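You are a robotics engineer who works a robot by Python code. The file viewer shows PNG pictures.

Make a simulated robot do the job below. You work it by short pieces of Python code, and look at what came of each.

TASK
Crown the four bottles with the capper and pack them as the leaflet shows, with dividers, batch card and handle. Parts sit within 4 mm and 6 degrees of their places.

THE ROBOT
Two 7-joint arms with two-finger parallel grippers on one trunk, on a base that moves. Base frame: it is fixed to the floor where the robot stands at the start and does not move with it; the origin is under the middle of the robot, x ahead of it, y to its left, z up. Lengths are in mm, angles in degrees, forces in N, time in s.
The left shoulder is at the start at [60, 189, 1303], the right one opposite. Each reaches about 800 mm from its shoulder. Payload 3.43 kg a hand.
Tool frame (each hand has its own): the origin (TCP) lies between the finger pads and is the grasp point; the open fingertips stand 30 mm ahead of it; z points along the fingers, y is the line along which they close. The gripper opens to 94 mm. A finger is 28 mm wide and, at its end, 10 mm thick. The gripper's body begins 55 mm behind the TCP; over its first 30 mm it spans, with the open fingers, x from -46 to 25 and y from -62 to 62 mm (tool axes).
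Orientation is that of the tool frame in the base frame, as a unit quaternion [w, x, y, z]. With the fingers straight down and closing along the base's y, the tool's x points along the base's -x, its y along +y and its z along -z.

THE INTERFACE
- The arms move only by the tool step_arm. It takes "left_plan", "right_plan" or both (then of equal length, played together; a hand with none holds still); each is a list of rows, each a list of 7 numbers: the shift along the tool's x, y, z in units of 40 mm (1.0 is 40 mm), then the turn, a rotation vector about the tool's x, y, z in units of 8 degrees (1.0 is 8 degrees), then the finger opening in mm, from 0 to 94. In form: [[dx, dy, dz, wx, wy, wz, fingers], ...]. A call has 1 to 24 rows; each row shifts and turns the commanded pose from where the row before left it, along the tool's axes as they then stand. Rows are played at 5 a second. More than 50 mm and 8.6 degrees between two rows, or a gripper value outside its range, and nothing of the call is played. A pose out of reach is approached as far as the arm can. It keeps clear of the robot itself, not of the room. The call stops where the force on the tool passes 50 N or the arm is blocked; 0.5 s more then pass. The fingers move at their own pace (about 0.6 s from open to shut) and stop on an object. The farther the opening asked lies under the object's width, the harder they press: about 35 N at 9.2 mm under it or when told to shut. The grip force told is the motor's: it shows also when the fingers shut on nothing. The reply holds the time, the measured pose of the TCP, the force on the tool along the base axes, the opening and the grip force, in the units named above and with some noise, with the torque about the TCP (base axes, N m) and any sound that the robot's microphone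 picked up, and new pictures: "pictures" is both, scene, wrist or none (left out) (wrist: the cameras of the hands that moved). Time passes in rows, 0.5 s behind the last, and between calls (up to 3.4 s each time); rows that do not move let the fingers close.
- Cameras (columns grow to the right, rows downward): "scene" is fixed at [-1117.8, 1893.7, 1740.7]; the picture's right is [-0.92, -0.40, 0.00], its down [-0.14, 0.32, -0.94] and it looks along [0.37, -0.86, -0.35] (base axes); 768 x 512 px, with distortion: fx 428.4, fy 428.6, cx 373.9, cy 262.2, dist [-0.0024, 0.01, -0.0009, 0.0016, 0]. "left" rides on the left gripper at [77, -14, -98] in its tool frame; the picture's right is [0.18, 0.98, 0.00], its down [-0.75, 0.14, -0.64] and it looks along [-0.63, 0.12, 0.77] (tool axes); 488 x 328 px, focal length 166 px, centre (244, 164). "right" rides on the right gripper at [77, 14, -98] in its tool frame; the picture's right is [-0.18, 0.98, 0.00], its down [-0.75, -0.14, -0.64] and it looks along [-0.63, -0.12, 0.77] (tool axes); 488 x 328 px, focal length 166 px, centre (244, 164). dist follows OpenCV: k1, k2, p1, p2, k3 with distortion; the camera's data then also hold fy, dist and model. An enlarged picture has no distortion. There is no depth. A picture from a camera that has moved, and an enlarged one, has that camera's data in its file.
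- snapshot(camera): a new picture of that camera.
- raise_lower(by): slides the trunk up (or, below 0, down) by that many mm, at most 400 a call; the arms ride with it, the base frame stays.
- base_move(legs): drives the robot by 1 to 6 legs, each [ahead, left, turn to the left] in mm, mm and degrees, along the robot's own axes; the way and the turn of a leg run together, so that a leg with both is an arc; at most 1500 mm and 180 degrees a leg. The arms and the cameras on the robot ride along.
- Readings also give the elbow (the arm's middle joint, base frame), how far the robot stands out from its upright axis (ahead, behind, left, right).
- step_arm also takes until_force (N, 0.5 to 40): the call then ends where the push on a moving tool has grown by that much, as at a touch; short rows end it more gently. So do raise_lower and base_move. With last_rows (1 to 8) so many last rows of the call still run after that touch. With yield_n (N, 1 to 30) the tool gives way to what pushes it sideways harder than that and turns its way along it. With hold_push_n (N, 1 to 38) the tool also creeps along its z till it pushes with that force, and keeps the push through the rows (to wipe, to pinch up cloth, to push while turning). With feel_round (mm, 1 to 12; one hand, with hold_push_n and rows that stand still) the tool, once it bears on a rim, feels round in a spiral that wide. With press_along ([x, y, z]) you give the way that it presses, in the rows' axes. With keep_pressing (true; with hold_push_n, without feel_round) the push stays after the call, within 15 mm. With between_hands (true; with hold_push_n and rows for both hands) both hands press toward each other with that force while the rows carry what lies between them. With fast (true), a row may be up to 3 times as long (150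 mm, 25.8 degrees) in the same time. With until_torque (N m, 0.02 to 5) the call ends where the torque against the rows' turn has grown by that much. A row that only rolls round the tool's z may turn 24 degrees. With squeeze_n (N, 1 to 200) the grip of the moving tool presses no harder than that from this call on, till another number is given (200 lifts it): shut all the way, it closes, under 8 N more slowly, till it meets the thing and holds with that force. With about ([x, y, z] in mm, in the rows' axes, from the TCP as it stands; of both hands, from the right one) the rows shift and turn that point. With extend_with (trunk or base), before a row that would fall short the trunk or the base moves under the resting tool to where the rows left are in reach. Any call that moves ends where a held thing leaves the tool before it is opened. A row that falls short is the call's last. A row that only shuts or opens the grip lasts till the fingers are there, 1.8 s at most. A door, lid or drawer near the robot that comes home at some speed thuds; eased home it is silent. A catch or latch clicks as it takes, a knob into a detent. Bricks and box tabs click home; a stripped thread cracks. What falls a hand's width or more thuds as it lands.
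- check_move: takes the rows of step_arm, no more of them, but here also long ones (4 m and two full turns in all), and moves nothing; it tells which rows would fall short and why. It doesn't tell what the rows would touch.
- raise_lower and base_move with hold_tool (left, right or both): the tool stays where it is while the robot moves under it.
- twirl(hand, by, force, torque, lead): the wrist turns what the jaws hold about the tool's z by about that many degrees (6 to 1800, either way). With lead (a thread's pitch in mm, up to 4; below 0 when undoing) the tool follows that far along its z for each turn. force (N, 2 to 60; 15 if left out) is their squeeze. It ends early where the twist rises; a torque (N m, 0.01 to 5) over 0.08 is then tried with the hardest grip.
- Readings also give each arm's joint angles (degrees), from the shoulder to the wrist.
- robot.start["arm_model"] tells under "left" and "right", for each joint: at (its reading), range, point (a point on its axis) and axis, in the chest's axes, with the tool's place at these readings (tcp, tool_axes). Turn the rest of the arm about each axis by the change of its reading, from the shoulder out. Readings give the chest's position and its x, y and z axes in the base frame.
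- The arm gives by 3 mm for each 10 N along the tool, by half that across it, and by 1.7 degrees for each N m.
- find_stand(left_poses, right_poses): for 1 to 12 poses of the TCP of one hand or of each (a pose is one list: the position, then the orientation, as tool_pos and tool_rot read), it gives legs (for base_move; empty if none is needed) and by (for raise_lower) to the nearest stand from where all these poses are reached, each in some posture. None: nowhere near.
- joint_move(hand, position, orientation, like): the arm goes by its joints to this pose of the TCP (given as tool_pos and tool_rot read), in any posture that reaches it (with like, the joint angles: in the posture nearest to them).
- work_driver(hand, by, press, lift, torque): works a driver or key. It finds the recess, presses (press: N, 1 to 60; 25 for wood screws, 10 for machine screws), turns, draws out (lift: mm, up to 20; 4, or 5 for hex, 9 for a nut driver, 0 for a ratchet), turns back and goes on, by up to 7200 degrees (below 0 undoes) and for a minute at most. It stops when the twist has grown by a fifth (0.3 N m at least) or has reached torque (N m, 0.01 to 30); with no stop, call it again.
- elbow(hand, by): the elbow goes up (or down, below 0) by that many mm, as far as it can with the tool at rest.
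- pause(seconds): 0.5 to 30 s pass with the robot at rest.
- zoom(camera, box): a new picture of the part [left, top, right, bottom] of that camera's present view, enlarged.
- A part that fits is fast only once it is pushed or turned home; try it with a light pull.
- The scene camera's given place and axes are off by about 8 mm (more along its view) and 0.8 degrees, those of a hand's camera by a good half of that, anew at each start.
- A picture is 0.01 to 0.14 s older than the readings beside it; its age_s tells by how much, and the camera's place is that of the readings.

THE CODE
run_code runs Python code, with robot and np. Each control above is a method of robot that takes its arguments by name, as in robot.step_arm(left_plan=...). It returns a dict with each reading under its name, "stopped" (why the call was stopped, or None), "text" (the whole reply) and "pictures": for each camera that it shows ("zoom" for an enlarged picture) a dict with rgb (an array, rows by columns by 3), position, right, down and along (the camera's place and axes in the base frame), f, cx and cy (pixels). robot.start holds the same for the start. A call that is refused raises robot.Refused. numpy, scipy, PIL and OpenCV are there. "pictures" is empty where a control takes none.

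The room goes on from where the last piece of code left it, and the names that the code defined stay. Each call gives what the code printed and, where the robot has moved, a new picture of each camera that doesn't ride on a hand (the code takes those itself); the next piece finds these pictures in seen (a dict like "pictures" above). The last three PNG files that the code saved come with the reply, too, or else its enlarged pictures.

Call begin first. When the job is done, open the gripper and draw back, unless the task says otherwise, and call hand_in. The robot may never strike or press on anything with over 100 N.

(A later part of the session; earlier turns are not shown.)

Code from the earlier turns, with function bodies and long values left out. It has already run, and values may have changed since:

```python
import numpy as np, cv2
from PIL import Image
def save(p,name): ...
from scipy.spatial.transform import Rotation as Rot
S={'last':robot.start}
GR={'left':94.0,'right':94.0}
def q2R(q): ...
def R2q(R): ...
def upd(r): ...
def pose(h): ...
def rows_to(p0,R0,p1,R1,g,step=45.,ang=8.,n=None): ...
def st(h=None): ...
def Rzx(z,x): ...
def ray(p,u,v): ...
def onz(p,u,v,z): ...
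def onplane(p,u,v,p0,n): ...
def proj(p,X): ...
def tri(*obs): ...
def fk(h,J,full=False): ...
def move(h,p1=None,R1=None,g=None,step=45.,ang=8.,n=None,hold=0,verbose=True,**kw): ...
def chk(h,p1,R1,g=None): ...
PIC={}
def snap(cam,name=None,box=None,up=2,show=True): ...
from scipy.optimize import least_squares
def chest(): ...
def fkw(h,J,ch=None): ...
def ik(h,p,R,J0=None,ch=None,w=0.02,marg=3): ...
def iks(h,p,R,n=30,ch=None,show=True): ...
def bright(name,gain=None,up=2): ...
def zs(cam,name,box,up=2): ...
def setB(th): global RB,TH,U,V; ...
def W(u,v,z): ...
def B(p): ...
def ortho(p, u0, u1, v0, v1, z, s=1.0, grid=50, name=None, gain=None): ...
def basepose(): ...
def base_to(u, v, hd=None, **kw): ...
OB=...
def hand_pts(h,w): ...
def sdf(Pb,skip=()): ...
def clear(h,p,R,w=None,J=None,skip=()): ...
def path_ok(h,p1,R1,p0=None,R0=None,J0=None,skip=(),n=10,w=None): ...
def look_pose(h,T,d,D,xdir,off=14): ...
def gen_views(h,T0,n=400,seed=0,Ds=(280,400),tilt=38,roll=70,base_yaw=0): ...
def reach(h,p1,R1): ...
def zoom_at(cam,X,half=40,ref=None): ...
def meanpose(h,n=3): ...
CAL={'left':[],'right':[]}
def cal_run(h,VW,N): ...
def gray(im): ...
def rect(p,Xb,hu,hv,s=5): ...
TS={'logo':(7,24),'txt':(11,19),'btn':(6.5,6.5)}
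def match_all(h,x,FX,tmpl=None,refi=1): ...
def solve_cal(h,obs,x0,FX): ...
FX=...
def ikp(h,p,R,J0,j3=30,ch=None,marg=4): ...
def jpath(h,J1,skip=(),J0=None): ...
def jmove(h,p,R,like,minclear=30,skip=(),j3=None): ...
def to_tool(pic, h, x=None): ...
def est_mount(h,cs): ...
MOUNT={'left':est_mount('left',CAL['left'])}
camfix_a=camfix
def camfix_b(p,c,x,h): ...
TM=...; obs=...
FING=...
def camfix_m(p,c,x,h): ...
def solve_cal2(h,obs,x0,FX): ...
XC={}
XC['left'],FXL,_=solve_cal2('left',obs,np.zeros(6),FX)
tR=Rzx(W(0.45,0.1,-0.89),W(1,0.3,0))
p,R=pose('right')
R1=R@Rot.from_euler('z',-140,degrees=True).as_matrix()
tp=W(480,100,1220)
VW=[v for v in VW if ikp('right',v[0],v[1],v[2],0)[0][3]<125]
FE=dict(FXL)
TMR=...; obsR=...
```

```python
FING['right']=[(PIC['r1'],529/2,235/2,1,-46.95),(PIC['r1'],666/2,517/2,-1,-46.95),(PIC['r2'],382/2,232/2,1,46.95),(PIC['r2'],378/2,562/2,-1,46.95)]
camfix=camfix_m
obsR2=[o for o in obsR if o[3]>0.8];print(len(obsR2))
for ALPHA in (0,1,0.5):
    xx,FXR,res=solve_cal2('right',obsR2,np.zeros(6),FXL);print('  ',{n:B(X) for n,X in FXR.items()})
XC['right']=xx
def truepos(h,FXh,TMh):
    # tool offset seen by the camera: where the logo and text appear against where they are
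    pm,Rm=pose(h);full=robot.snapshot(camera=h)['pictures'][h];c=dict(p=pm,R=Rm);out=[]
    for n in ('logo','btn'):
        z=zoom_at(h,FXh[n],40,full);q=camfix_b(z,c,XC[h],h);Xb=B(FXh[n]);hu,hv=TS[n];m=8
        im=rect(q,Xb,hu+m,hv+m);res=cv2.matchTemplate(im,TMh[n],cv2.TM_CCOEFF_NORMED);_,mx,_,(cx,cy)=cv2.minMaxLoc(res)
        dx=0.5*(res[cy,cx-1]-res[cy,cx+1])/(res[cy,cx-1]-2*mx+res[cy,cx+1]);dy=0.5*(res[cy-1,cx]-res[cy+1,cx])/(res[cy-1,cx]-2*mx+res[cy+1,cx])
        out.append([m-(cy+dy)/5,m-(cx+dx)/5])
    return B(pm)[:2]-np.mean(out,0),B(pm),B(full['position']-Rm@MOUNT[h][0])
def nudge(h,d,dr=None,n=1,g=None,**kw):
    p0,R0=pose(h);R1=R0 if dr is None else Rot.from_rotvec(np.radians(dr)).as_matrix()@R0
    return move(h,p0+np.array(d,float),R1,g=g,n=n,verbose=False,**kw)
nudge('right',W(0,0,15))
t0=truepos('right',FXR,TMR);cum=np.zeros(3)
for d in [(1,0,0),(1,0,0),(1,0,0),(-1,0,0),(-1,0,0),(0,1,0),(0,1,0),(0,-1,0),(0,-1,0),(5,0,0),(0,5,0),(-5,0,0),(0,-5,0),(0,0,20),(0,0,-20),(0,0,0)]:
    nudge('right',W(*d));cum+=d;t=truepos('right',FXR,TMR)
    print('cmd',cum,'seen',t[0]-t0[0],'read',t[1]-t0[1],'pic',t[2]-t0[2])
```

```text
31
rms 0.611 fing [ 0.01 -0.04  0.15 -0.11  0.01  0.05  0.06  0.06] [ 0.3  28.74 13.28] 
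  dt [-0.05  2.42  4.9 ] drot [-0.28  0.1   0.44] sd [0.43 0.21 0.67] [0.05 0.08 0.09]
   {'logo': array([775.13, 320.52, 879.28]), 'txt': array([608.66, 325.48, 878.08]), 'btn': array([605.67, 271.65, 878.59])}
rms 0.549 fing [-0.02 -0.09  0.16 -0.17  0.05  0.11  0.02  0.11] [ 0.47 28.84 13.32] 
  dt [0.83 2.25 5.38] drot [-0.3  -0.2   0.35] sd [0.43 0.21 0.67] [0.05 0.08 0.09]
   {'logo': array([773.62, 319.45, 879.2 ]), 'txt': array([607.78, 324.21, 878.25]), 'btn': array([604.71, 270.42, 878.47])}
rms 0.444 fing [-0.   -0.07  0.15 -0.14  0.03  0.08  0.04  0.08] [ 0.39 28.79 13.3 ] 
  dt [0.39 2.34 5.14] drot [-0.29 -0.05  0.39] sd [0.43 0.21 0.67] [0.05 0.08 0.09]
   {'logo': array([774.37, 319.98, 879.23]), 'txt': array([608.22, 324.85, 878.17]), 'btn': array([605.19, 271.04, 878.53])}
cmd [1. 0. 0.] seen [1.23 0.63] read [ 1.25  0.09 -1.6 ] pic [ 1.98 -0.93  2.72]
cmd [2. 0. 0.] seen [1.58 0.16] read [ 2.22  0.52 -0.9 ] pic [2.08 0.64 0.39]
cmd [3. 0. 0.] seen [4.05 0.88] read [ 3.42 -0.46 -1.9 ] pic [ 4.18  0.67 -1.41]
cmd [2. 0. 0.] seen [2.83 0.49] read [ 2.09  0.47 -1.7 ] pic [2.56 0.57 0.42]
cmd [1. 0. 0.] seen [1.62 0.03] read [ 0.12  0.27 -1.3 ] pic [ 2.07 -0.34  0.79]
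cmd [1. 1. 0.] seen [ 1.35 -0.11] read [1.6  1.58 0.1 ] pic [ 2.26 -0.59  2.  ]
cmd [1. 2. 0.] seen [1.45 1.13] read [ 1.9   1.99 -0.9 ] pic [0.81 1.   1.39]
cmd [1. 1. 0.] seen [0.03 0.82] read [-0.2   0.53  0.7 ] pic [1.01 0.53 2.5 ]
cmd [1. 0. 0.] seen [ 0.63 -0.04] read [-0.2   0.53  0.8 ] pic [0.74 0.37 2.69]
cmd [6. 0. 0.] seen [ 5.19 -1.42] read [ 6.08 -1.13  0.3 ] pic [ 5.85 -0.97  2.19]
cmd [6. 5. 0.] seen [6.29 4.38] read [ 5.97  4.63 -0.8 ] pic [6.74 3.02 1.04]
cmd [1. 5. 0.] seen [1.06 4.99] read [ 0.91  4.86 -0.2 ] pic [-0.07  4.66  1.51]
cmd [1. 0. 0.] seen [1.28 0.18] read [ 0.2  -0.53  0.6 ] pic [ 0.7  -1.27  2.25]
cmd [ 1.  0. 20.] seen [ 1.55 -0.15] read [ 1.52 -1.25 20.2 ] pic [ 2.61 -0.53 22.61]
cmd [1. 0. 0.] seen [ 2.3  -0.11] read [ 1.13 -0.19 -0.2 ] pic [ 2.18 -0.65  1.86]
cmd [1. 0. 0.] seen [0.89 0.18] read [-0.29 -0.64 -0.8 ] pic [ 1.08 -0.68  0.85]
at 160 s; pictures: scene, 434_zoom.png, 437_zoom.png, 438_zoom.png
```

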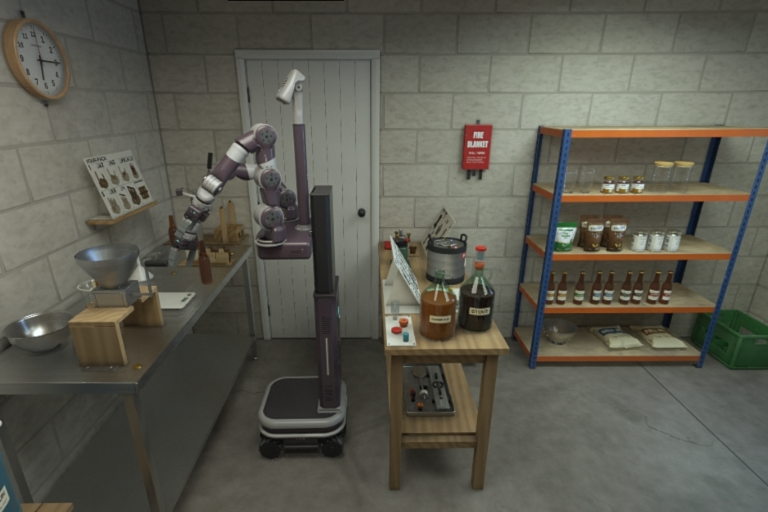

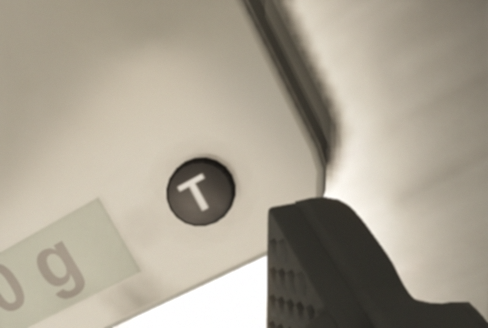

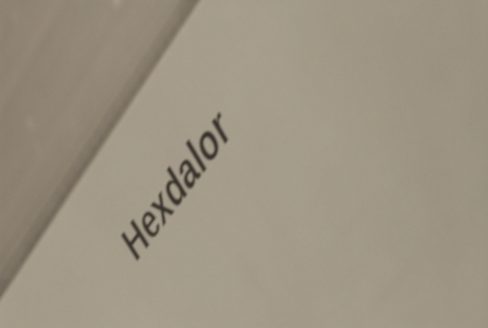

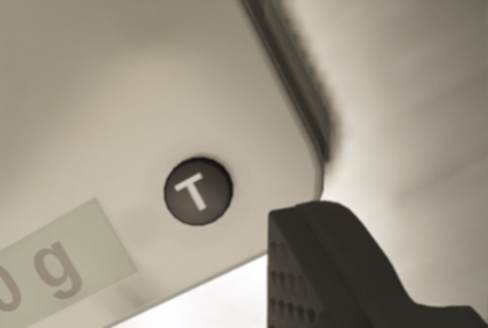

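```python
ALPHA=0.5
def camfix_m(p,c,x,h):
    qa=camfix_a(p,c,x,h);qb=camfix_b(p,c,x,h);qa['position']=ALPHA*qa['position']+(1-ALPHA)*qb['position']
    Ms=[np.column_stack([q[k] for k in ('right','down','along')]) for q in (qa,qb)]
    M=Rot.from_matrix(np.array(Ms)).mean().as_matrix()
    for i,k in enumerate(('right','down','along')):qa[k]=M[:,i]
    return qa
camfix=camfix_m
Mr=np.column_stack(MOUNT['right'][1:]);Ml=np.column_stack(MOUNT['left'][1:])
obsR,_=match_all('right',XC['right'],{n:FXL[n]+W(-2,-4,0) for n in FXL},tmpl=TM);obsR=[o for o in obsR if o[3]>0.8]
obsL,_=match_all('left',XC['left'],FXL,tmpl=TM);obsL=[o for o in obsL if o[3]>0.8]
names=list(FE)
def fj(y,fw=0.15):
    out=[];X3=y[12:21].reshape(3,3);c0=X3.mean(0)
    for h,ob,x in (('left',obsL,y[:6]),('right',obsR,y[6:12])):
        XX=X3 if h=='left' else (X3-c0)@Rot.from_rotvec([0,0,y[24]]).as_matrix().T+c0+y[21:24]
        for n,i,px,mx in ob:
            c=CAL[h][i];q=camfix(c['z'][n],c,x,h);X=XX[names.index(n)]
            out+=list((proj(q,X)-px)/q['f']*((X-q['position'])@q['along'])/0.45)
    xc,zc,hw=y[25:28]
    for h,x in (('left',y[:6]),('right',y[6:12])):
        for pic,u,v,sx,yy in FING[h]:
            q=to_tool(pic,h,x);X=np.array([xc+sx*hw,yy,zc]);out+=list((proj(q,X)-[u,v])/q['f']*((X-q['position'])@q['along'])/fw)
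    return np.r_[out,xc/0.3,(zc-30)/0.7,(hw-13.4)/0.5,y[23]/1.5]
s=least_squares(fj,np.r_[XC['left'],XC['right'],np.concatenate([FXL[n] for n in names]),0,0,0,0,0,30,13.4],x_scale=np.r_[[1]*3,[.003]*3,[1]*3,[.003]*3,[1]*12,.003,1,1,1])
y=s.x;nl=2*len(obsL);nr=2*len(obsR)
print('rms',s.fun[:nl].std()*.45,s.fun[nl:nl+nr].std()*.45,'fing',s.fun[nl+nr:-4]*.15)
print('L',y[:3],np.degrees(y[3:6]),'R',y[6:9],np.degrees(y[9:12]),'shift',B(y[21:24]),np.degrees(y[24]),y[25:])
print([B(X) for X in y[12:21].reshape(3,3)])
XC={'left':y[:6].copy(),'right':y[6:12].copy()}
for h in CAL:
    print(h,np.mean([B(c['full']['position']-(c['p']+c['R']@MOUNT[h][0])) for c in CAL[h]],0))
```

```text
skip logo 8 0.32
skip logo 9 0.25
skip logo 14 0.24
rms 0.4005626820549702 1.4817969205347064 fing [-0.01  0.11  0.02  0.09 -0.12  0.03  0.03  0.06  0.   -0.24  0.15 -0.28  0.29  0.09  0.18  0.12]
L [-0.32  2.03 -1.9 ] [0.33 0.06 0.29] R [0.82 1.86 6.84] [-0.33 -0.28  0.22] shift [ 0.08 -0.12  0.16] 0.24040398985009157 [ 0.42 30.05 13.32]
[array([780.29, 326.25, 878.35]), array([608.49, 328.72, 878.54]), array([607.01, 273.3 , 879.75])]
left [-1.43  0.04 -0.4 ]
right [-0.43 -1.26 -0.41]
at 160 s; pictures: none, as the robot has not moved
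```

```python
rr=s.fun[nl:nl+nr].reshape(-1,2)*.45
print([(n,i,round(m,2),r_.round(1).tolist()) for (n,i,_,m),r_ in zip(obsR,rr)])
bad=np.linalg.norm(rr,axis=1)>3.5
obsR=[o for o,b in zip(obsR,bad) if not b]
s=least_squares(fj,y,x_scale=np.r_[[1]*3,[.003]*3,[1]*3,[.003]*3,[1]*12,.003,1,1,1],loss='soft_l1',f_scale=2)
y=s.x;nl=2*len(obsL);nr=2*len(obsR)
print('rms',s.fun[:nl].std()*.45,s.fun[nl:nl+nr].std()*.45,'fing',s.fun[nl+nr:-4]*.15)
print('L',y[:3],np.degrees(y[3:6]),'R',y[6:9],np.degrees(y[9:12]),'shift',B(y[21:24]),np.degrees(y[24]),y[25:])
rr=s.fun[nl:nl+nr].reshape(-1,2)*.45
print([(n,i,round(m,2),r_.round(1).tolist()) for (n,i,_,m),r_ in zip(obsR,rr)])
XC={'left':y[:6].copy(),'right':y[6:12].copy()}
```

```text
[('logo', 0, 0.94, [0.0, 0.1]), ('logo', 1, 0.91, [0.5, -1.0]), ('logo', 2, 0.98, [-0.7, -0.9]), ('logo', 3, 0.96, [-0.7, -0.1]), ('logo', 4, 0.94, [-0.2, -0.1]), ('logo', 5, 0.97, [-0.3, -0.4]), ('logo', 6, 0.98, [-0.2, 0.7]), ('logo', 7, 0.95, [-0.2, 0.2]), ('logo', 8, 0.96, [0.6, 0.0]), ('logo', 9, 0.98, [-0.6, 0.8]), ('logo', 10, 0.97, [-0.2, -0.2]), ('logo', 11, 0.97, [-0.3, -0.8]), ('txt', 0, 0.91, [0.2, -0.0]), ('txt', 1, 0.87, [0.3, -1.0]), ('txt', 2, 0.8, [-0.0, 0.1]), ('txt', 3, 0.95, [-0.1, 0.1]), ('txt', 4, 0.94, [0.3, 0.1]), ('txt', 5, 0.85, [0.2, -0.1]), ('txt', 6, 0.97, [-0.2, 1.1]), ('txt', 7, 0.84, [-0.1, 0.2]), ('txt', 8, 0.92, [1.0, 0.3]), ('txt', 9, 0.96, [-0.0, 1.6]), ('txt', 11, 0.89, [-0.3, -0.0]), ('btn', 0, 0.95, [0.5, 0.4]), ('btn', 1, 0.95, [0.5, -0.8]), ('btn', 2, 0.88, [0.8, -0.2]), ('btn', 3, 0.9, [-11.3, -1.3]), ('btn', 4, 0.93, [1.0, -0.3]), ('btn', 5, 0.98, [0.7, -0.3]), ('btn', 6, 0.98, [0.3, 1.3]), ('btn', 7, 0.98, [0.2, 0.4]), ('btn', 8, 0.96, [1.5, 0.3]), ('btn', 9, 0.98, [0.6, 1.5]), ('btn', 10, 0.98, [0.4, 0.6]), ('btn',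 11, 0.96, [0.1, 0.2])]
rms 0.3787425249762074 0.4271565311519364 fing [-0.02  0.06  0.01  0.06 -0.08  0.01  0.05  0.05  0.02 -0.15  0.18 -0.21  0.07  0.08  0.03  0.09]
L [ 0.06  2.02 -2.7 ] [0.33 0.04 0.28] R [1.16 2.2  5.65] [-0.3  -0.19  0.33] shift [ 0.74  0.1  -0.2 ] 0.08526711089657049 [ 0.83 29.18 13.32]
[('logo', 0, 0.94, [0.3, 0.3]), ('logo', 1, 0.91, [0.4, -0.6]), ('logo', 2, 0.98, [-0.7, -0.8]), ('logo', 3, 0.96, [-0.6, 0.2]), ('logo', 4, 0.94, [-0.1, 0.3]), ('logo', 5, 0.97, [-0.4, -0.2]), ('logo', 6, 0.98, [-0.1, 0.6]), ('logo', 7, 0.95, [0.1, 0.2]), ('logo', 8, 0.96, [0.6, 0.2]), ('logo', 9, 0.98, [-0.5, 0.8]), ('logo', 10, 0.97, [-0.2, -0.2]), ('logo', 11, 0.97, [-0.3, -0.5]), ('txt', 0, 0.91, [0.2, -0.1]), ('txt', 1, 0.87, [0.1, -0.7]), ('txt', 2, 0.8, [-0.4, -0.3]), ('txt', 3, 0.95, [-0.6, 0.1]), ('txt', 4, 0.94, [-0.2, 0.3]), ('txt', 5, 0.85, [-0.1, -0.1]), ('txt', 6, 0.97, [-0.1, 0.7]), ('txt', 7, 0.84, [0.0, 0.0]), ('txt', 8, 0.92, [0.7, 0.2]), ('txt', 9, 0.96, [-0.2, 1.2]), ('txt', 11, 0.89, [-0.5, -0.2]), ('btn', 0, 0.95, [0.2, 0.1]), ('btn', 1, 0.95, [-0.2, -0.4]), ('btn', 2, 0.88, [-0.1, -0.7]), ('btn', 4, 0.93, [0.1, 0.3]), ('btn', 5, 0.98, [-0.2, -0.3]), ('btn', 6, 0.98, [0.1, 0.6]), ('btn', 7, 0.98, [0.0, -0.0]), ('btn', 8, 0.96, [0.9, 0.2]), ('btn', 9, 0.98, [-0.0, 0.9]), ('btn', 10, 0.98, [-0.1, -0.1]), ('btn', 11, 0.96, [-0.6, -0.1])]
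at 160 s; pictures: none, as the robot has not moved
```

```python
EST={}
def pic_pose(h,pic):
    M=MOUNT[h];R=Rot.from_matrix(np.column_stack([pic[k] for k in ('right','down','along')])@np.column_stack(M[1:]).T).as_matrix()
    return np.array(pic['position'])-R@M[0],R
def measure(h,n=3):
    ps=[];Rs=[]
    for i in range(n):
        r=upd(robot.step_arm(**{h+'_plan':[[0,0,0,0,0,0,GR[h]]]},pictures='wrist'))
        p,R=pose(h);pic=r['pictures'].get(h) or robot.snapshot(camera=h)['pictures'][h];p2,R2=pic_pose(h,pic);ps+=[p,p2];Rs+=[R,R2]
    EST[h]=(np.mean(ps,0),Rot.from_matrix(np.array(Rs)).mean().as_matrix());return EST[h]
def quick(h):
    p,R=pose(h);p2,R2=pic_pose(h,robot.snapshot(camera=h)['pictures'][h])
    EST[h]=((p+p2)/2,Rot.from_matrix(np.array([R,R2])).mean().as_matrix());return EST[h]
def calib(pic,h,est=None):
    p,R=EST[h] if est is None else est
    q=to_tool(pic,h,XC[h]);q['position']=p+R@q['position']
    for k in ('right','down','along'):q[k]=R@q[k]
    q['tool']=(p.copy(),R.copy());q['hand']=h;return q
def shot(h,name=None,box=None,at=None,half=41,show=True,gain=None):
    if at is not None:
        ref=calib(dict(f=166.,cx=244.,cy=164.,rgb=np.zeros((328,488,3))),h);pic=zoom_at(h,at,half,ref)
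    elif box is not None: pic=robot.zoom(camera=h,box=box)['pictures']['zoom']
    else: pic=robot.snapshot(camera=h)['pictures'][h]
    q=calib(pic,h)
    if name:
        PIC[name]=q
        if show: bright(name,gain)
    return q
def report(h,r=None):
    p,R=EST[h];r=S['last']
    print('%s B'%h,B(p),'z',B(R[:,2]),'x',B(R[:,0]),'F',B(r[h+'_force']),'w',r[h+'_gripper_width'],'gf',r[h+'_grasp_force'],'J',np.round(r[h+'_joint angles']).astype(int).tolist())
def go(h,p1=None,R1=None,g=None,step=35.,ang=7.,n=None,hold=0,fine=0,check=True,minclear=10,skip=(),verbose=True,**kw):
    p0,R0=EST[h]
    p1=p0 if p1 is None else np.array(p1,float);R1=R0 if R1 is None else R1
    if g is None:g=GR[h]
    rows=rows_to(p0,R0,p1,R1,g,step,ang,n)+[[0,0,0,0,0,0,g]]*hold
    far=np.linalg.norm(p1-p0)>30 or Rot.from_matrix(R0.T@R1).magnitude()>0.1
    if check and far:
        t=robot.check_move(**{h+'_plan':rows_to(p0,R0,p1,R1,g,n=12)})['text']
        if not t.startswith('every row'): raise RuntimeError('reach: '+t)
        c=path_ok(h,p1,R1,p0,R0,skip=skip,n=8,w=max(g,S['last'][h+'_gripper_width']))
        if c[0][0]<minclear: raise RuntimeError('clearance: %s'%(c,))
    GR[h]=g;bad=False
    for i in range(0,len(rows),24):
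        r=upd(robot.step_arm(**{h+'_plan':rows[i:i+24]},**kw))
        for ln in r['text'].split('\n'):
            if any(k in ln for k in ('sound','heard','out of reach','click','thud','left the','slid')): print('  >>',ln)
        if r['stopped'] or 'out of reach' in r['text']:
            print('STOPPED',r['stopped']);bad=True;break
    if bad or far or any(k in kw for k in ('yield_n','hold_push_n')): quick(h)
    else: EST[h]=(p1,R1)
    if fine and not bad:
        p,R=measure(h,fine);upd(robot.step_arm(**{h+'_plan':rows_to(p,R,p1,R1,g,n=1)}));EST[h]=(p1,R1)
    if verbose: report(h)
    return r
def rel(h,du=0,dv=0,dz=0,**kw): return go(h,EST[h][0]+W(du,dv,dz),**kw)
def RT(z,x): return Rzx(W(*z),W(*x))
def Rdown(yaw,tilt=0,tdir=0):
    # fingers down; tool x points to bench heading yaw; tilt leans the fingers toward heading tdir
    a=np.radians(yaw);R=RT((0,0,-1),(np.cos(a),np.sin(a),0));t=np.radians(tdir)
    return Rot.from_rotvec(W(np.sin(t),-np.cos(t),0)*np.radians(tilt)).as_matrix()@R
def base(u,v,hd=None,**kw):
    r=base_to(u,v,hd,**kw)
    for h in ('left','right'): quick(h)
    return r
def trunk(z):
    r=upd(robot.raise_lower(by=float(z-chest()[0][2])));print('chest',chest()[0][2],r['stopped'])
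    for h in ('left','right'): quick(h)
quick('left');quick('right')
go('right',W(520,150,1200),Rdown(-60,15,0))
go('right',W(440,-20,1230),Rdown(-70,10,0))
go('left',W(440,430,1300),Rdown(-10,45,0))
r=base(60,600)
shot('left','s3');
```

```text
right B [ 519.2   150.47 1196.91] z [ 0.26  0.   -0.97] x [ 0.48 -0.87  0.13] F [-0.89 -0.25 -0.7 ] w 93.9 gf 0.0 J [-18, 10, 14, 117, -10, 25, -94]
right B [ 445.78  -20.02 1234.68] z [ 0.17  0.01 -0.98] x [ 0.34 -0.94  0.05] F [-0.36  0.17  0.5 ] w 93.9 gf 0.2 J [16, -3, 12, 128, 6, 34, -131]
Traceback (most recent call last):
  File "code37", line 73, in <module>
    go('left',W(440,430,1300),Rdown(-10,45,0))
    ~~^^^^^^^^^^^^^^^^^^^^^^^^^^^^^^^^^^^^^^^^
  File "code37", line 41, in go
    if not t.startswith('every row'): raise RuntimeError('reach: '+t)
                                      ^^^^^^^^^^^^^^^^^^^^^^^^^^^^^^^
RuntimeError: reach: left hand would fall short: row 6, 7, 8, 9, 10, 11, 12 (row 6: joint 2, 4 at its end (1 is at the shoulder); short by 7.0 mm and 1.0 degrees; the last pose is in reach with the trunk moved by -200.0 mm; with extend_with the robot looks for a place from which the rows are in reach)
at 164 s; pictures: scene
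```

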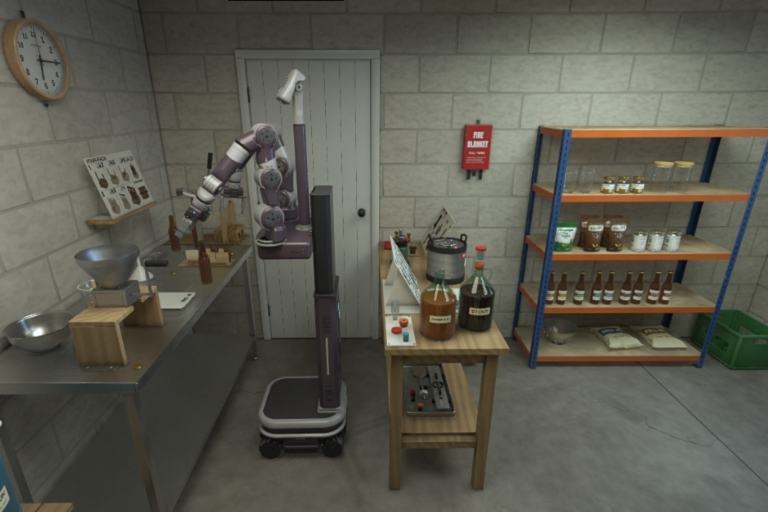

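```python
r=base(45,300)
shot('left','s3');
z=zs('scene','b1',[60,230,180,310])
```

```text
base [ 45.33 296.     0.  ] 24.3 None
at 166 s; pictures: scene, s3.png, b1.png
```

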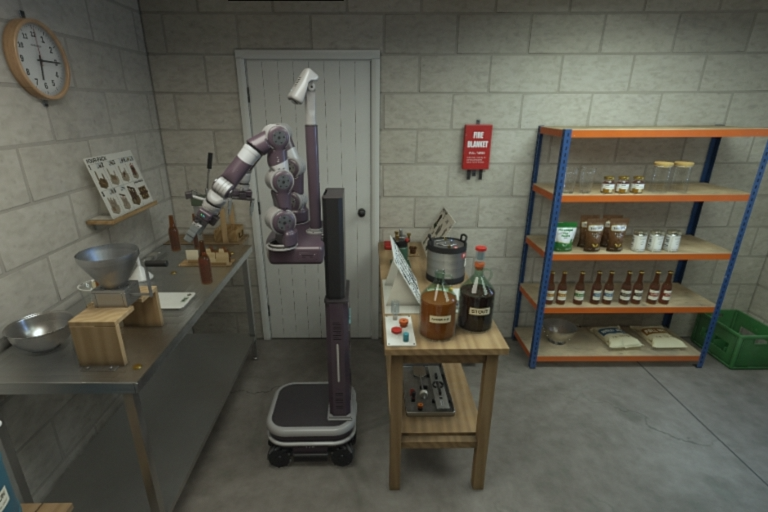

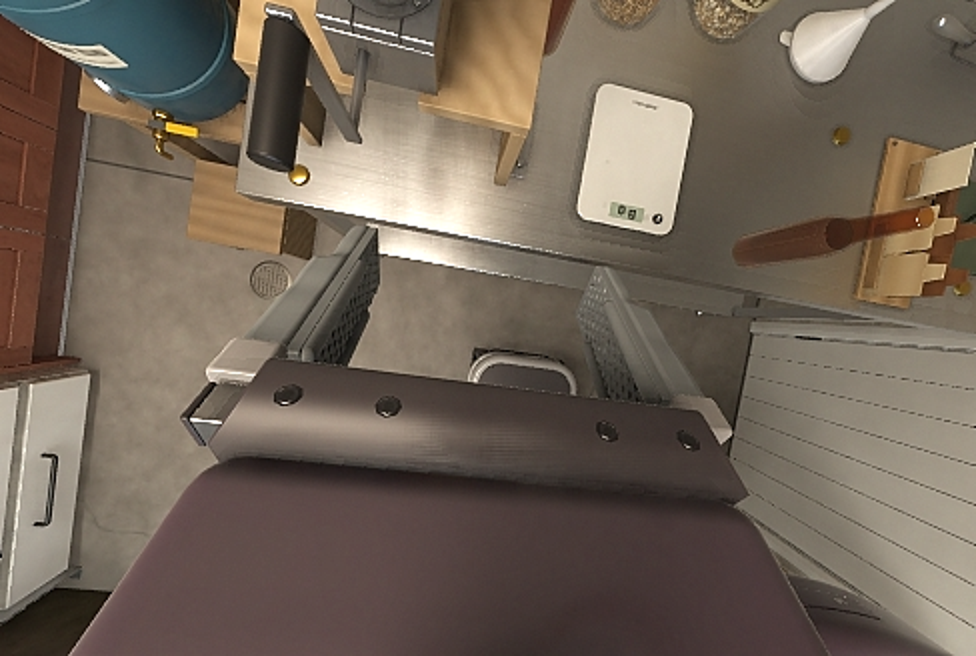

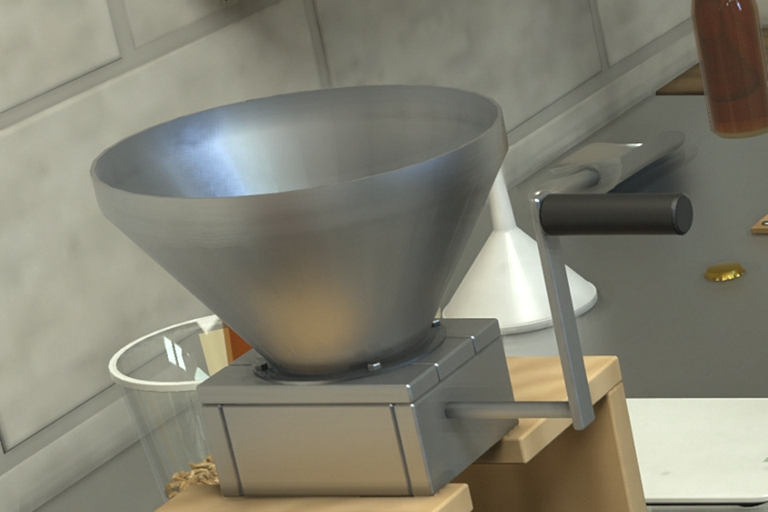

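```python
s3=PIC['s3'];zb=PIC['b1']
def T2(*obs):
    X,e=tri(*[(PIC[n] if isinstance(n,str) else n,u/k,v/k) for n,u,v,k in obs]);return B(X).round(1),e
print('handle end',T2(('s3',271,160,2),('b1',682,214,1)))
print('handle base',T2(('s3',282,14,2),('b1',536,200,1)))
print('shaft end',T2(('s3',354,138,2),('b1',582,415,1),('s2',38,186,2)))
print('crown',T2(('s3',299,175,2),('s2',109,207,2),('s1',45,351,2)),B(onz(s3,149.5,87.5,853)))
print('stand corner',T2(('s3',420,107,2),('s2',152,147,2)))
for u,v in [(92,172),(505,130),(300,195),(380,85)]:
    print('hopper rim',B(onz(zb,u,v,1235)))
print('bench corner',B(onz(s3,119,96,850)),B(onz(s3,430,165,850)))
```

```text
handle end (array([ 489.3,  722. , 1190.2]), [7.6, 7.6])
handle base (array([ 570.9,  721.8, 1197.2]), [7.7, 7.7])
shaft end (array([ 563.8,  720. , 1065. ]), [6.4, 12.1, 6.9])
crown (array([576.1, 857.5, 854.8]), [2.9, 2.1, 2.0]) [579.24 860.34 853.  ]
stand corner (array([ 620.7,  663. , 1027.6]), [0.8, 0.8])
hopper rim [ 790.9   763.74 1235.  ]
hopper rim [ 600.66  696.71 1235.  ]
hopper rim [ 656.97  802.45 1235.  ]
hopper rim [ 716.55  611.58 1235.  ]
bench corner [538.06 946.09 850.  ] [ 483.54 -183.7   850.  ]
at 166 s; pictures: none, as the robot has not moved
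```

```python
OB['crank']=(478,600,702,742,1045,1215);OB['hopper']=(585,800,610,830,1090,1240);OB['mill']=(620,800,545,890,850,1035);OB['millbox']=(620,760,650,790,1030,1110)
OB['bA']=(555,620,58,124,850,1088)
r=base(45,690)
go('left',W(430,900,1180),Rdown(-10,35,0))
measure('left');shot('left','c1');
```

```text
base [ 43.11 690.64   0.  ] 24.5 None
left B [ 428.16  899.89 1176.88] z [ 0.57 -0.   -0.82] x [ 0.81 -0.17  0.56] F [ 0.03  0.31 -1.8 ] w 94.0 gf 0.2 J [7, -15, 40, 129, 156, 10, 9]
at 171 s; pictures: scene, c1.png
```

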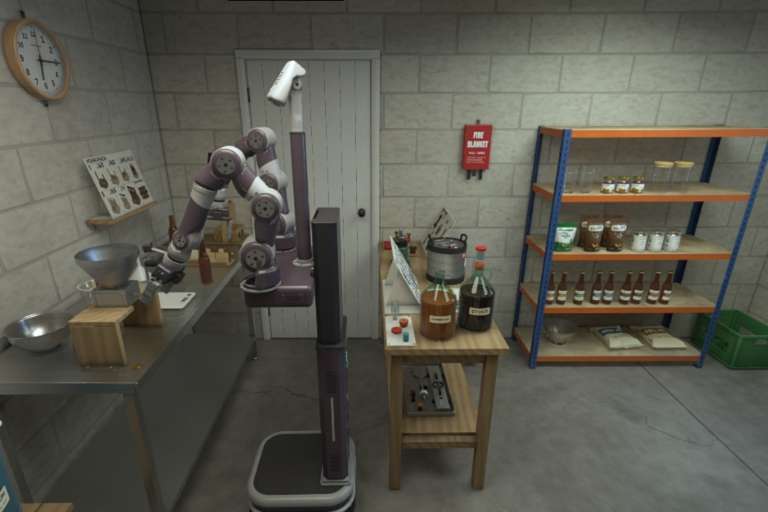

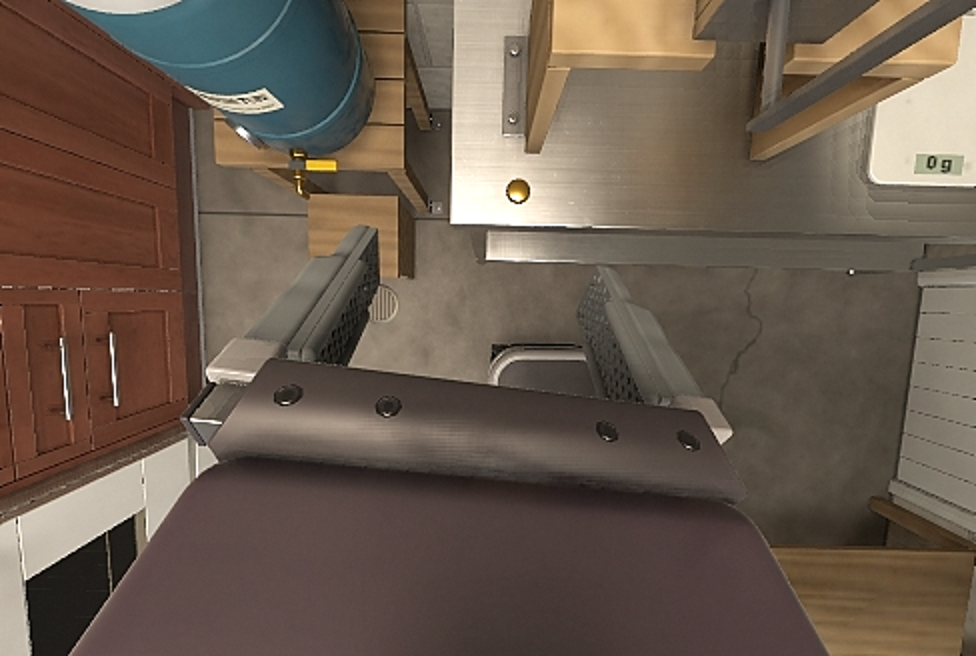

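```python
c1=PIC['c1']
print('leg foot',B(onz(c1,263,76,850)),B(onz(c1,270,77,850)),'top corner',B(onz(c1,275.5,27,1028)),B(onz(c1,357,28,1028)), 'bench edge',B(onz(c1,225,112,850)),B(onz(c1,480,119,850)))
OB['mill']=(622,800,545,850,850,1035)
shot('left','c2',at=W(577,860,853))
def jgo(h,p,R,like,**kw):
    r=jmove(h,np.array(p,float),R,like,**kw)
    if r is None: raise RuntimeError('jgo refused')
    quick(h);report(h);return r
jgo('left',W(470,880,1120),Rdown(180,12,0),[0,20,20,110,0,30,0])
measure('left');shot('left','c3');
```

```text
leg foot [627.34 849.61 850.  ] [625.01 831.17 850.  ] top corner [ 625.12  850.88 1028.  ] [ 625.09  723.56 1028.  ] bench edge [533.98 949.4  850.  ] [522.38 263.04 850.  ]
plan [  1.  18.  20. 116.   1.  14.  -1.] 0.0 0.0 ((62.2, 'crank', np.int64(7)), array([ 428.,  855., 1120.]), array([ 470.,  899., 1177.]))
left at [ 471.34  879.85 1119.8 ] err [ 1.29  0.42 -0.2 ] J [0.8, 19.3, 16.5, 118.4, 1.2, 13.8, -1.5] None
left B [ 470.63  879.65 1119.75] z [ 0.21 -0.   -0.98] x [-0.98 -0.   -0.21] F [-0.08 -0.41 -0.3 ] w 94.0 gf 0.0 J [1, 19, 16, 118, 1, 14, -2]
at 175 s; pictures: scene, c2.png, c3.png
```

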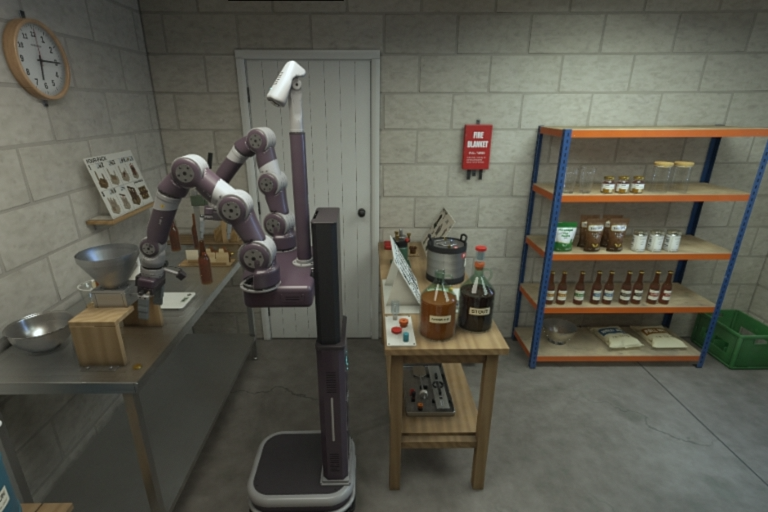

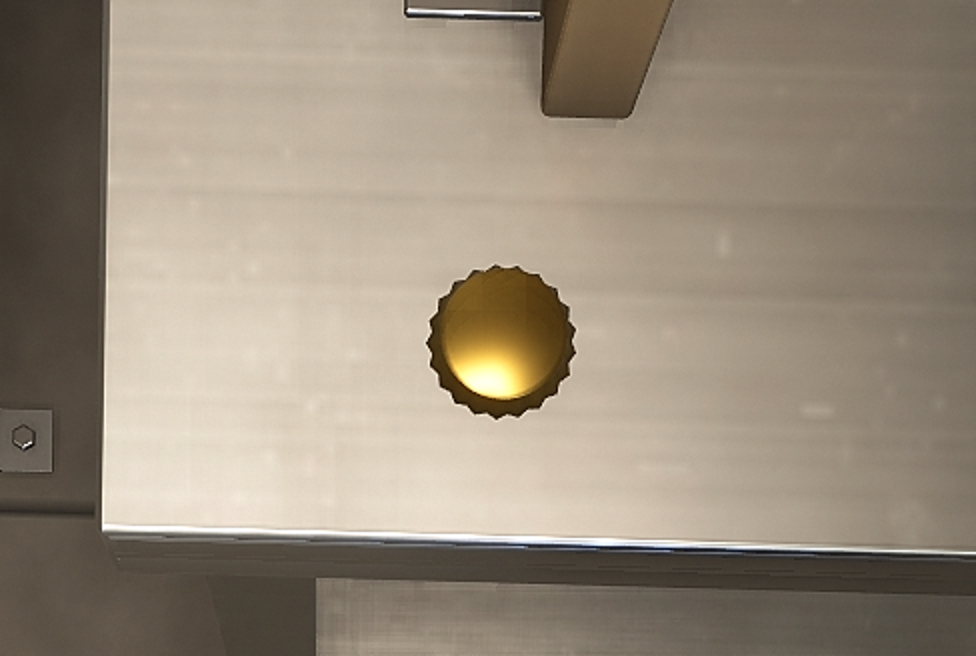

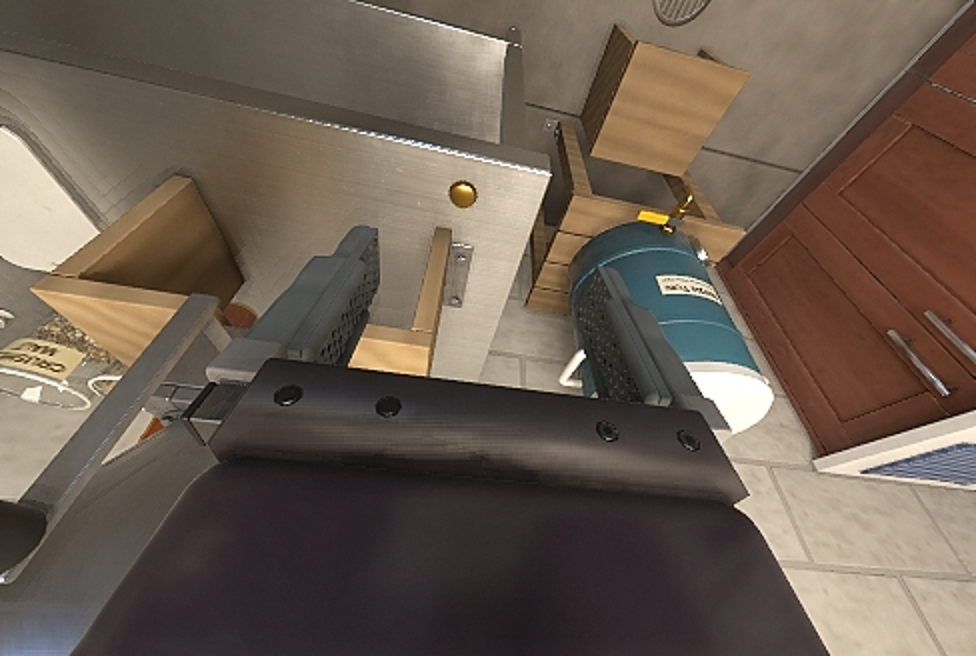

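```python
shot('left','c4',at=W(577,860,853),show=False)
go('left',W(545,862,960),Rdown(180,10,0),g=50)
measure('left');shot('left','c5',at=W(577,860,853),show=False)
def circ(c,r,n=48,ax=None):
    a=np.linspace(0,2*np.pi,n,endpoint=False)
    if ax is None: e1,e2=U,V
    else:
        ax=np.array(ax)/np.linalg.norm(ax);e1=np.cross(ax,[0.3,0.5,0.81]);e1/=np.linalg.norm(e1);e2=np.cross(ax,e1)
    return np.array(c)+r*(np.cos(a)[:,None]*e1+np.sin(a)[:,None]*e2)
def overlay(name,lines=(),pts=(),out=None,up=2,gain=None,crop=None):
    q=PIC[name] if isinstance(name,str) else name;a=q['rgb'].astype(np.float32)
    if gain is None: gain=235/np.percentile(a,99)
    im=cv2.resize(np.clip(a*gain,0,255).astype(np.uint8),None,fx=up,fy=up,interpolation=cv2.INTER_CUBIC)
    cols=[(0,255,255),(255,0,255),(0,255,0),(255,80,80),(80,160,255),(255,255,0)]
    for i,Ls in enumerate(lines):
        px=proj(q,np.array(Ls))*up-0.5
        cv2.polylines(im,[np.round(np.clip(px,-1e4,1e4)*16).astype(np.int32)],False,cols[i%6],1,cv2.LINE_AA,4)
    for i,X in enumerate(pts):
        px=proj(q,X)*up-0.5;cv2.drawMarker(im,(int(round(px[0])),int(round(px[1]))),cols[i%6],cv2.MARKER_CROSS,9,1)
    if crop is not None: im=im[crop[1]:crop[3],crop[0]:crop[2]]
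    Image.fromarray(im).save((out or name)+'.png');return im
def close(Ls): return np.vstack([Ls,Ls[:1]])
ANG=np.linspace(0,2*np.pi,24,endpoint=False);DIRS=np.c_[np.cos(ANG),np.sin(ANG)]
def gold_support(q,X):
    a=cv2.GaussianBlur(q['rgb'].astype(np.float32),(0,0),0.7);sat=(a[...,0]-a[...,2])/(a[...,0]+a[...,2]+8)
    c=proj(q,X);rpx=16*q['f']/np.linalg.norm(X-q['position'])
    yy,xx=np.mgrid[:a.shape[0],:a.shape[1]];d=np.hypot(xx-c[0],yy-c[1])
    bg=np.median(sat[(d>1.5*rpx)&(d<2*rpx)]);fg=np.median(sat[d<0.6*rpx])
    m=((sat>bg+0.35*(fg-bg))&(d<1.7*rpx)).astype(np.uint8);m=cv2.morphologyEx(m,cv2.MORPH_OPEN,np.ones((3,3)))
    n,lab,stt,cen=cv2.connectedComponentsWithStats(m);k=1+np.argmax(stt[1:,4]);P=np.argwhere(lab==k)[:,::-1]+0.5
    return (P@DIRS.T).max(0)+0.4
def crown_model(c,r0=15.9,r1=13.2,hh=6.2): return np.vstack([circ(c,r0),circ(c+np.array([0,0,hh]),r1)])
def fit_crown(qs,X0,z=None,free_r=False):
    sup=[gold_support(q,X0+np.array([0,0,3])) for q in qs]
    def f(y):
        c=np.array([y[0],y[1],y[2] if z is None else z]);M=crown_model(c,y[3] if free_r else 15.9)
        return np.concatenate([((proj(q,M)@DIRS.T).max(0)-s_)*np.linalg.norm(c-q['position'])/q['f'] for q,s_ in zip(qs,sup)]+[[1e-3*(y[2]-X0[2]),1e-3*(y[3]-15.9)]])
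    s_=least_squares(f,np.r_[X0,15.9],loss='soft_l1',f_scale=0.4);c=s_.x[:3].copy()
    if z is not None:c[2]=z
    print('crown',B(c),'r',s_.x[3].round(2),'rms',s_.fun.std().round(2));return c
cr=fit_crown([PIC[n] for n in ('c2','c4','c5')],W(577,860,850),free_r=True)
overlay('c5',[close(circ(cr,16)),close(circ(cr+[0,0,6.2],13.2))]);
```

```text
left B [542.08 860.51 962.75] z [ 0.17  0.   -0.99] x [-0.99  0.   -0.17] F [ 0.48 -0.88 -0.6 ] w 49.3 gf 0.1 J [-2, 52, 20, 90, -2, 8, 4]
crown [573.77 859.31 861.7 ] r 15.94 rms 0.51
at 178 s; pictures: scene, c5.png
```

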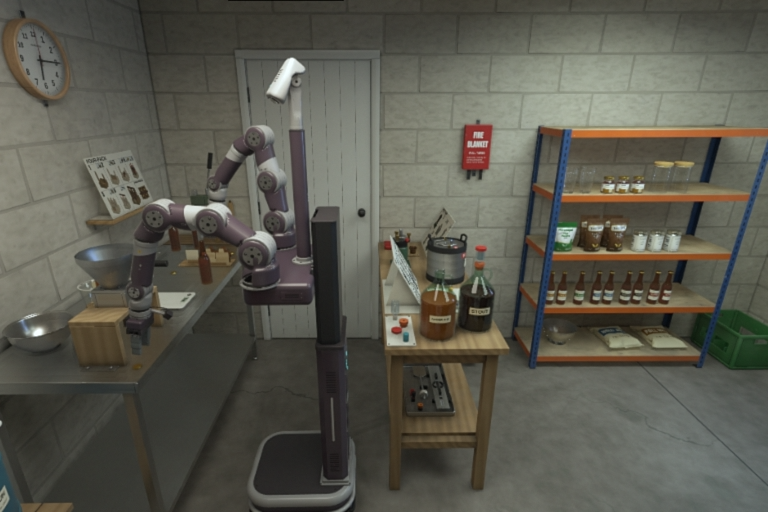

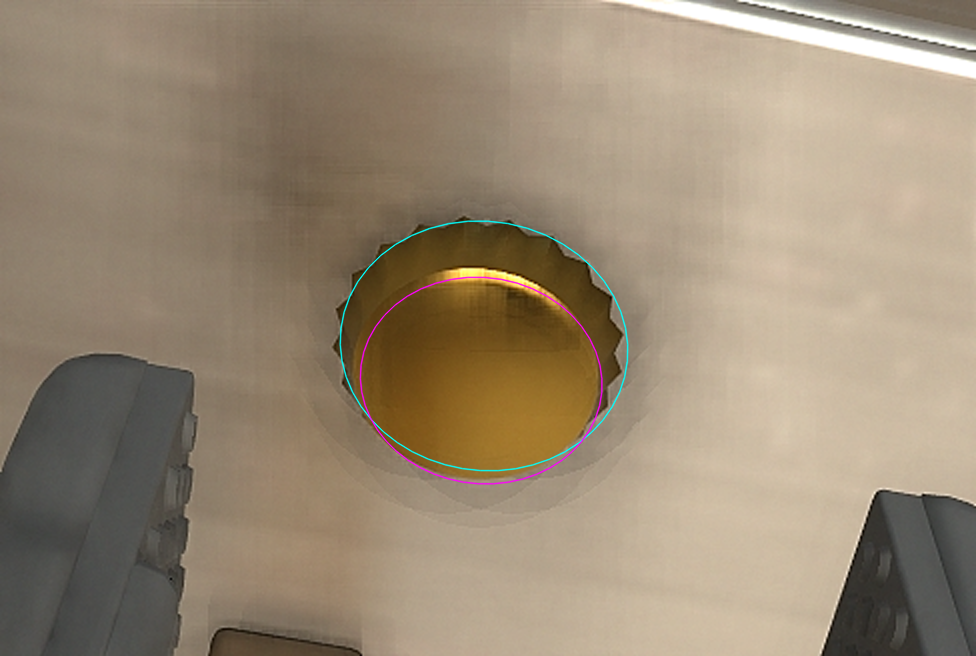

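```python
ZB=860.5
OB['bench']=(520,1150,-570,945,0,860)
def tcp_for(X,R,off): return np.array(X)-R@np.array(off,float)
Rc=Rdown(180,10,0)
go('left',tcp_for(cr+[0,0,20],Rc,[3,0,29.2]),Rc,minclear=3)
measure('left');shot('left','c6',at=cr,show=False)
cr2=fit_crown([PIC['c6']],cr,z=ZB)
cr3=fit_crown([PIC[n] for n in ('c2','c4','c5','c6')],cr)
overlay('c6',[close(circ(cr2,16)),close(circ(cr2+[0,0,6.2],13.4))]);
go('left',tcp_for(cr2+[0,0,9],Rc,[3,0,29.2]),Rc)
r=rel('left',dz=-12,n=6,until_force=3);print(r['text'])
p,R=measure('left');print('low corner z',(p+R@[14.3,0,29.2])[2])
shot('left','c7',at=cr);
```

```text
Traceback (most recent call last):
  File "code43", line 6, in <module>
    go('left',tcp_for(cr+[0,0,20],Rc,[3,0,29.2]),Rc,minclear=3)
    ~~^^^^^^^^^^^^^^^^^^^^^^^^^^^^^^^^^^^^^^^^^^^^^^^^^^^^^^^^^
  File "code37", line 43, in go
    if c[0][0]<minclear: raise RuntimeError('clearance: %s'%(c,))
                         ^^^^^^^^^^^^^^^^^^^^^^^^^^^^^^^^^^^^^^^^
RuntimeError: clearance: ((-0.9, 'hopper', np.int64(49)), np.float64(0.0), np.float64(0.0), array([-2., 64., 18., 78., -2., 10.,  4.]))
at 178 s; pictures: scene
```

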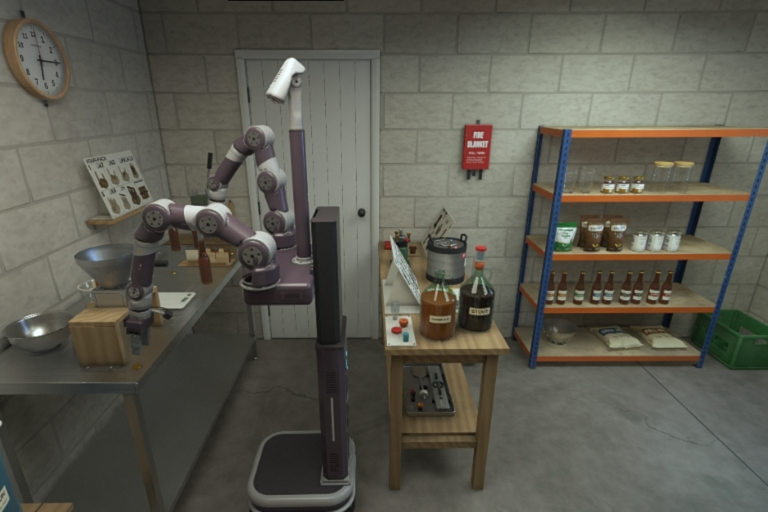

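```python
OB['hopper']=(580,800,665,775,1090,1240);OB['hopper2']=(635,745,610,830,1090,1240);OB['hopper3']=(605,775,635,805,1090,1240)
go('left',tcp_for(cr+[0,0,20],Rc,[3,0,29.2]),Rc,minclear=3)
measure('left');shot('left','c6',at=cr,show=False)
cr2=fit_crown([PIC['c6']],cr,z=ZB)
cr3=fit_crown([PIC[n] for n in ('c2','c4','c5','c6')],cr)
overlay('c6',[close(circ(cr2,16)),close(circ(cr2+[0,0,6.2],13.4))]);
go('left',tcp_for(cr2+[0,0,9],Rc,[3,0,29.2]),Rc)
r=rel('left',dz=-12,n=6,until_force=3);print(r['text'])
p,R=measure('left');print('low corner z',(p+R@[14.3,0,29.2])[2])
shot('left','c7',at=cr);
```

```text
left B [571.5  860.05 909.57] z [ 0.17  0.   -0.98] x [-0.98  0.   -0.17] F [-0.13 -0.05  0.6 ] w 49.3 gf 0.1 J [-2, 64, 18, 78, -2, 10, 4]
crown [573.84 859.18 860.5 ] r 15.9 rms 0.11
crown [574.01 859.24 860.8 ] r 15.9 rms 0.48
left B [571.72 859.18 898.78] z [ 0.17  0.   -0.98] x [-0.98  0.   -0.17] F [-0.36  0.17 -0.1 ] w 49.3 gf 0.1 J [-2, 67, 18, 76, -2, 10, 5]
STOPPED stopped in row 5 (left hand): the force on the tool changed by as much as was asked; the commanded pose now lies on the row's line, as far along as the tool got
left B [572.81 859.62 892.66] z [ 0.17  0.   -0.98] x [-0.98 -0.01 -0.17] F [ 0.75  0.43 -0.4 ] w 49.3 gf 0.1 J [-2, 68, 18, 75, -3, 10, 5]
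time: 182.3
left_tool_pos: [164.1, 1020.8, 892.6]
left_tool_rot: [0.085, -0.215, 0.973, 0.019]
left_force: [0.5, 0.7, -0.4]
left_torque: [0.01, 0.01, 0.03]
left_gripper_width: 49.3
left_grasp_force: 0.1
left_joint angles: [-2.0, 67.5, 17.8, 74.9, -2.6, 9.6, 5.1]
left_elbow: [12.9, 960.7, 1337.5]
right_tool_pos: [177.4, 550.2, 1235.0]
right_tool_rot: [-0.064, 0.919, -0.385, 0.058]
right_force: [-0.4, 1.2, 0.1]
right_torque: [0.01, 0.03, 0.03]
right_gripper_width: 93.9
right_grasp_force: 0.1
right_joint angles: [16.2, 6.7, -6.6, 138.0, 5.6, 32.5, -130.9]
right_elbow: [-61.3, 504.6, 1613.0]
left joints allow a turn about the tool's z of: [180.0, -160.0]
trunk travel left (down, up): [-871.0, 119.0]
robot x, y, heading: [-248.2, 645.9, 24.5]
stands out: [564.0, 261.0, 267.0, 363.0]
chest position: [-244.2, 646.0, 1299.1]
chest axes: [[0.9113, 0.4118, -0.0018], [-0.4118, 0.9113, 0.0003], [0.0018, 0.0005, 1.0]]
stops so far: 1
stopped in row 5 (left hand): the force on the tool changed by as much as was asked; the commanded pose now lies on the row's line, as far along as the tool got
low corner z 860.268753715109
at 183 s; pictures: scene, c6.png, c7.png
```

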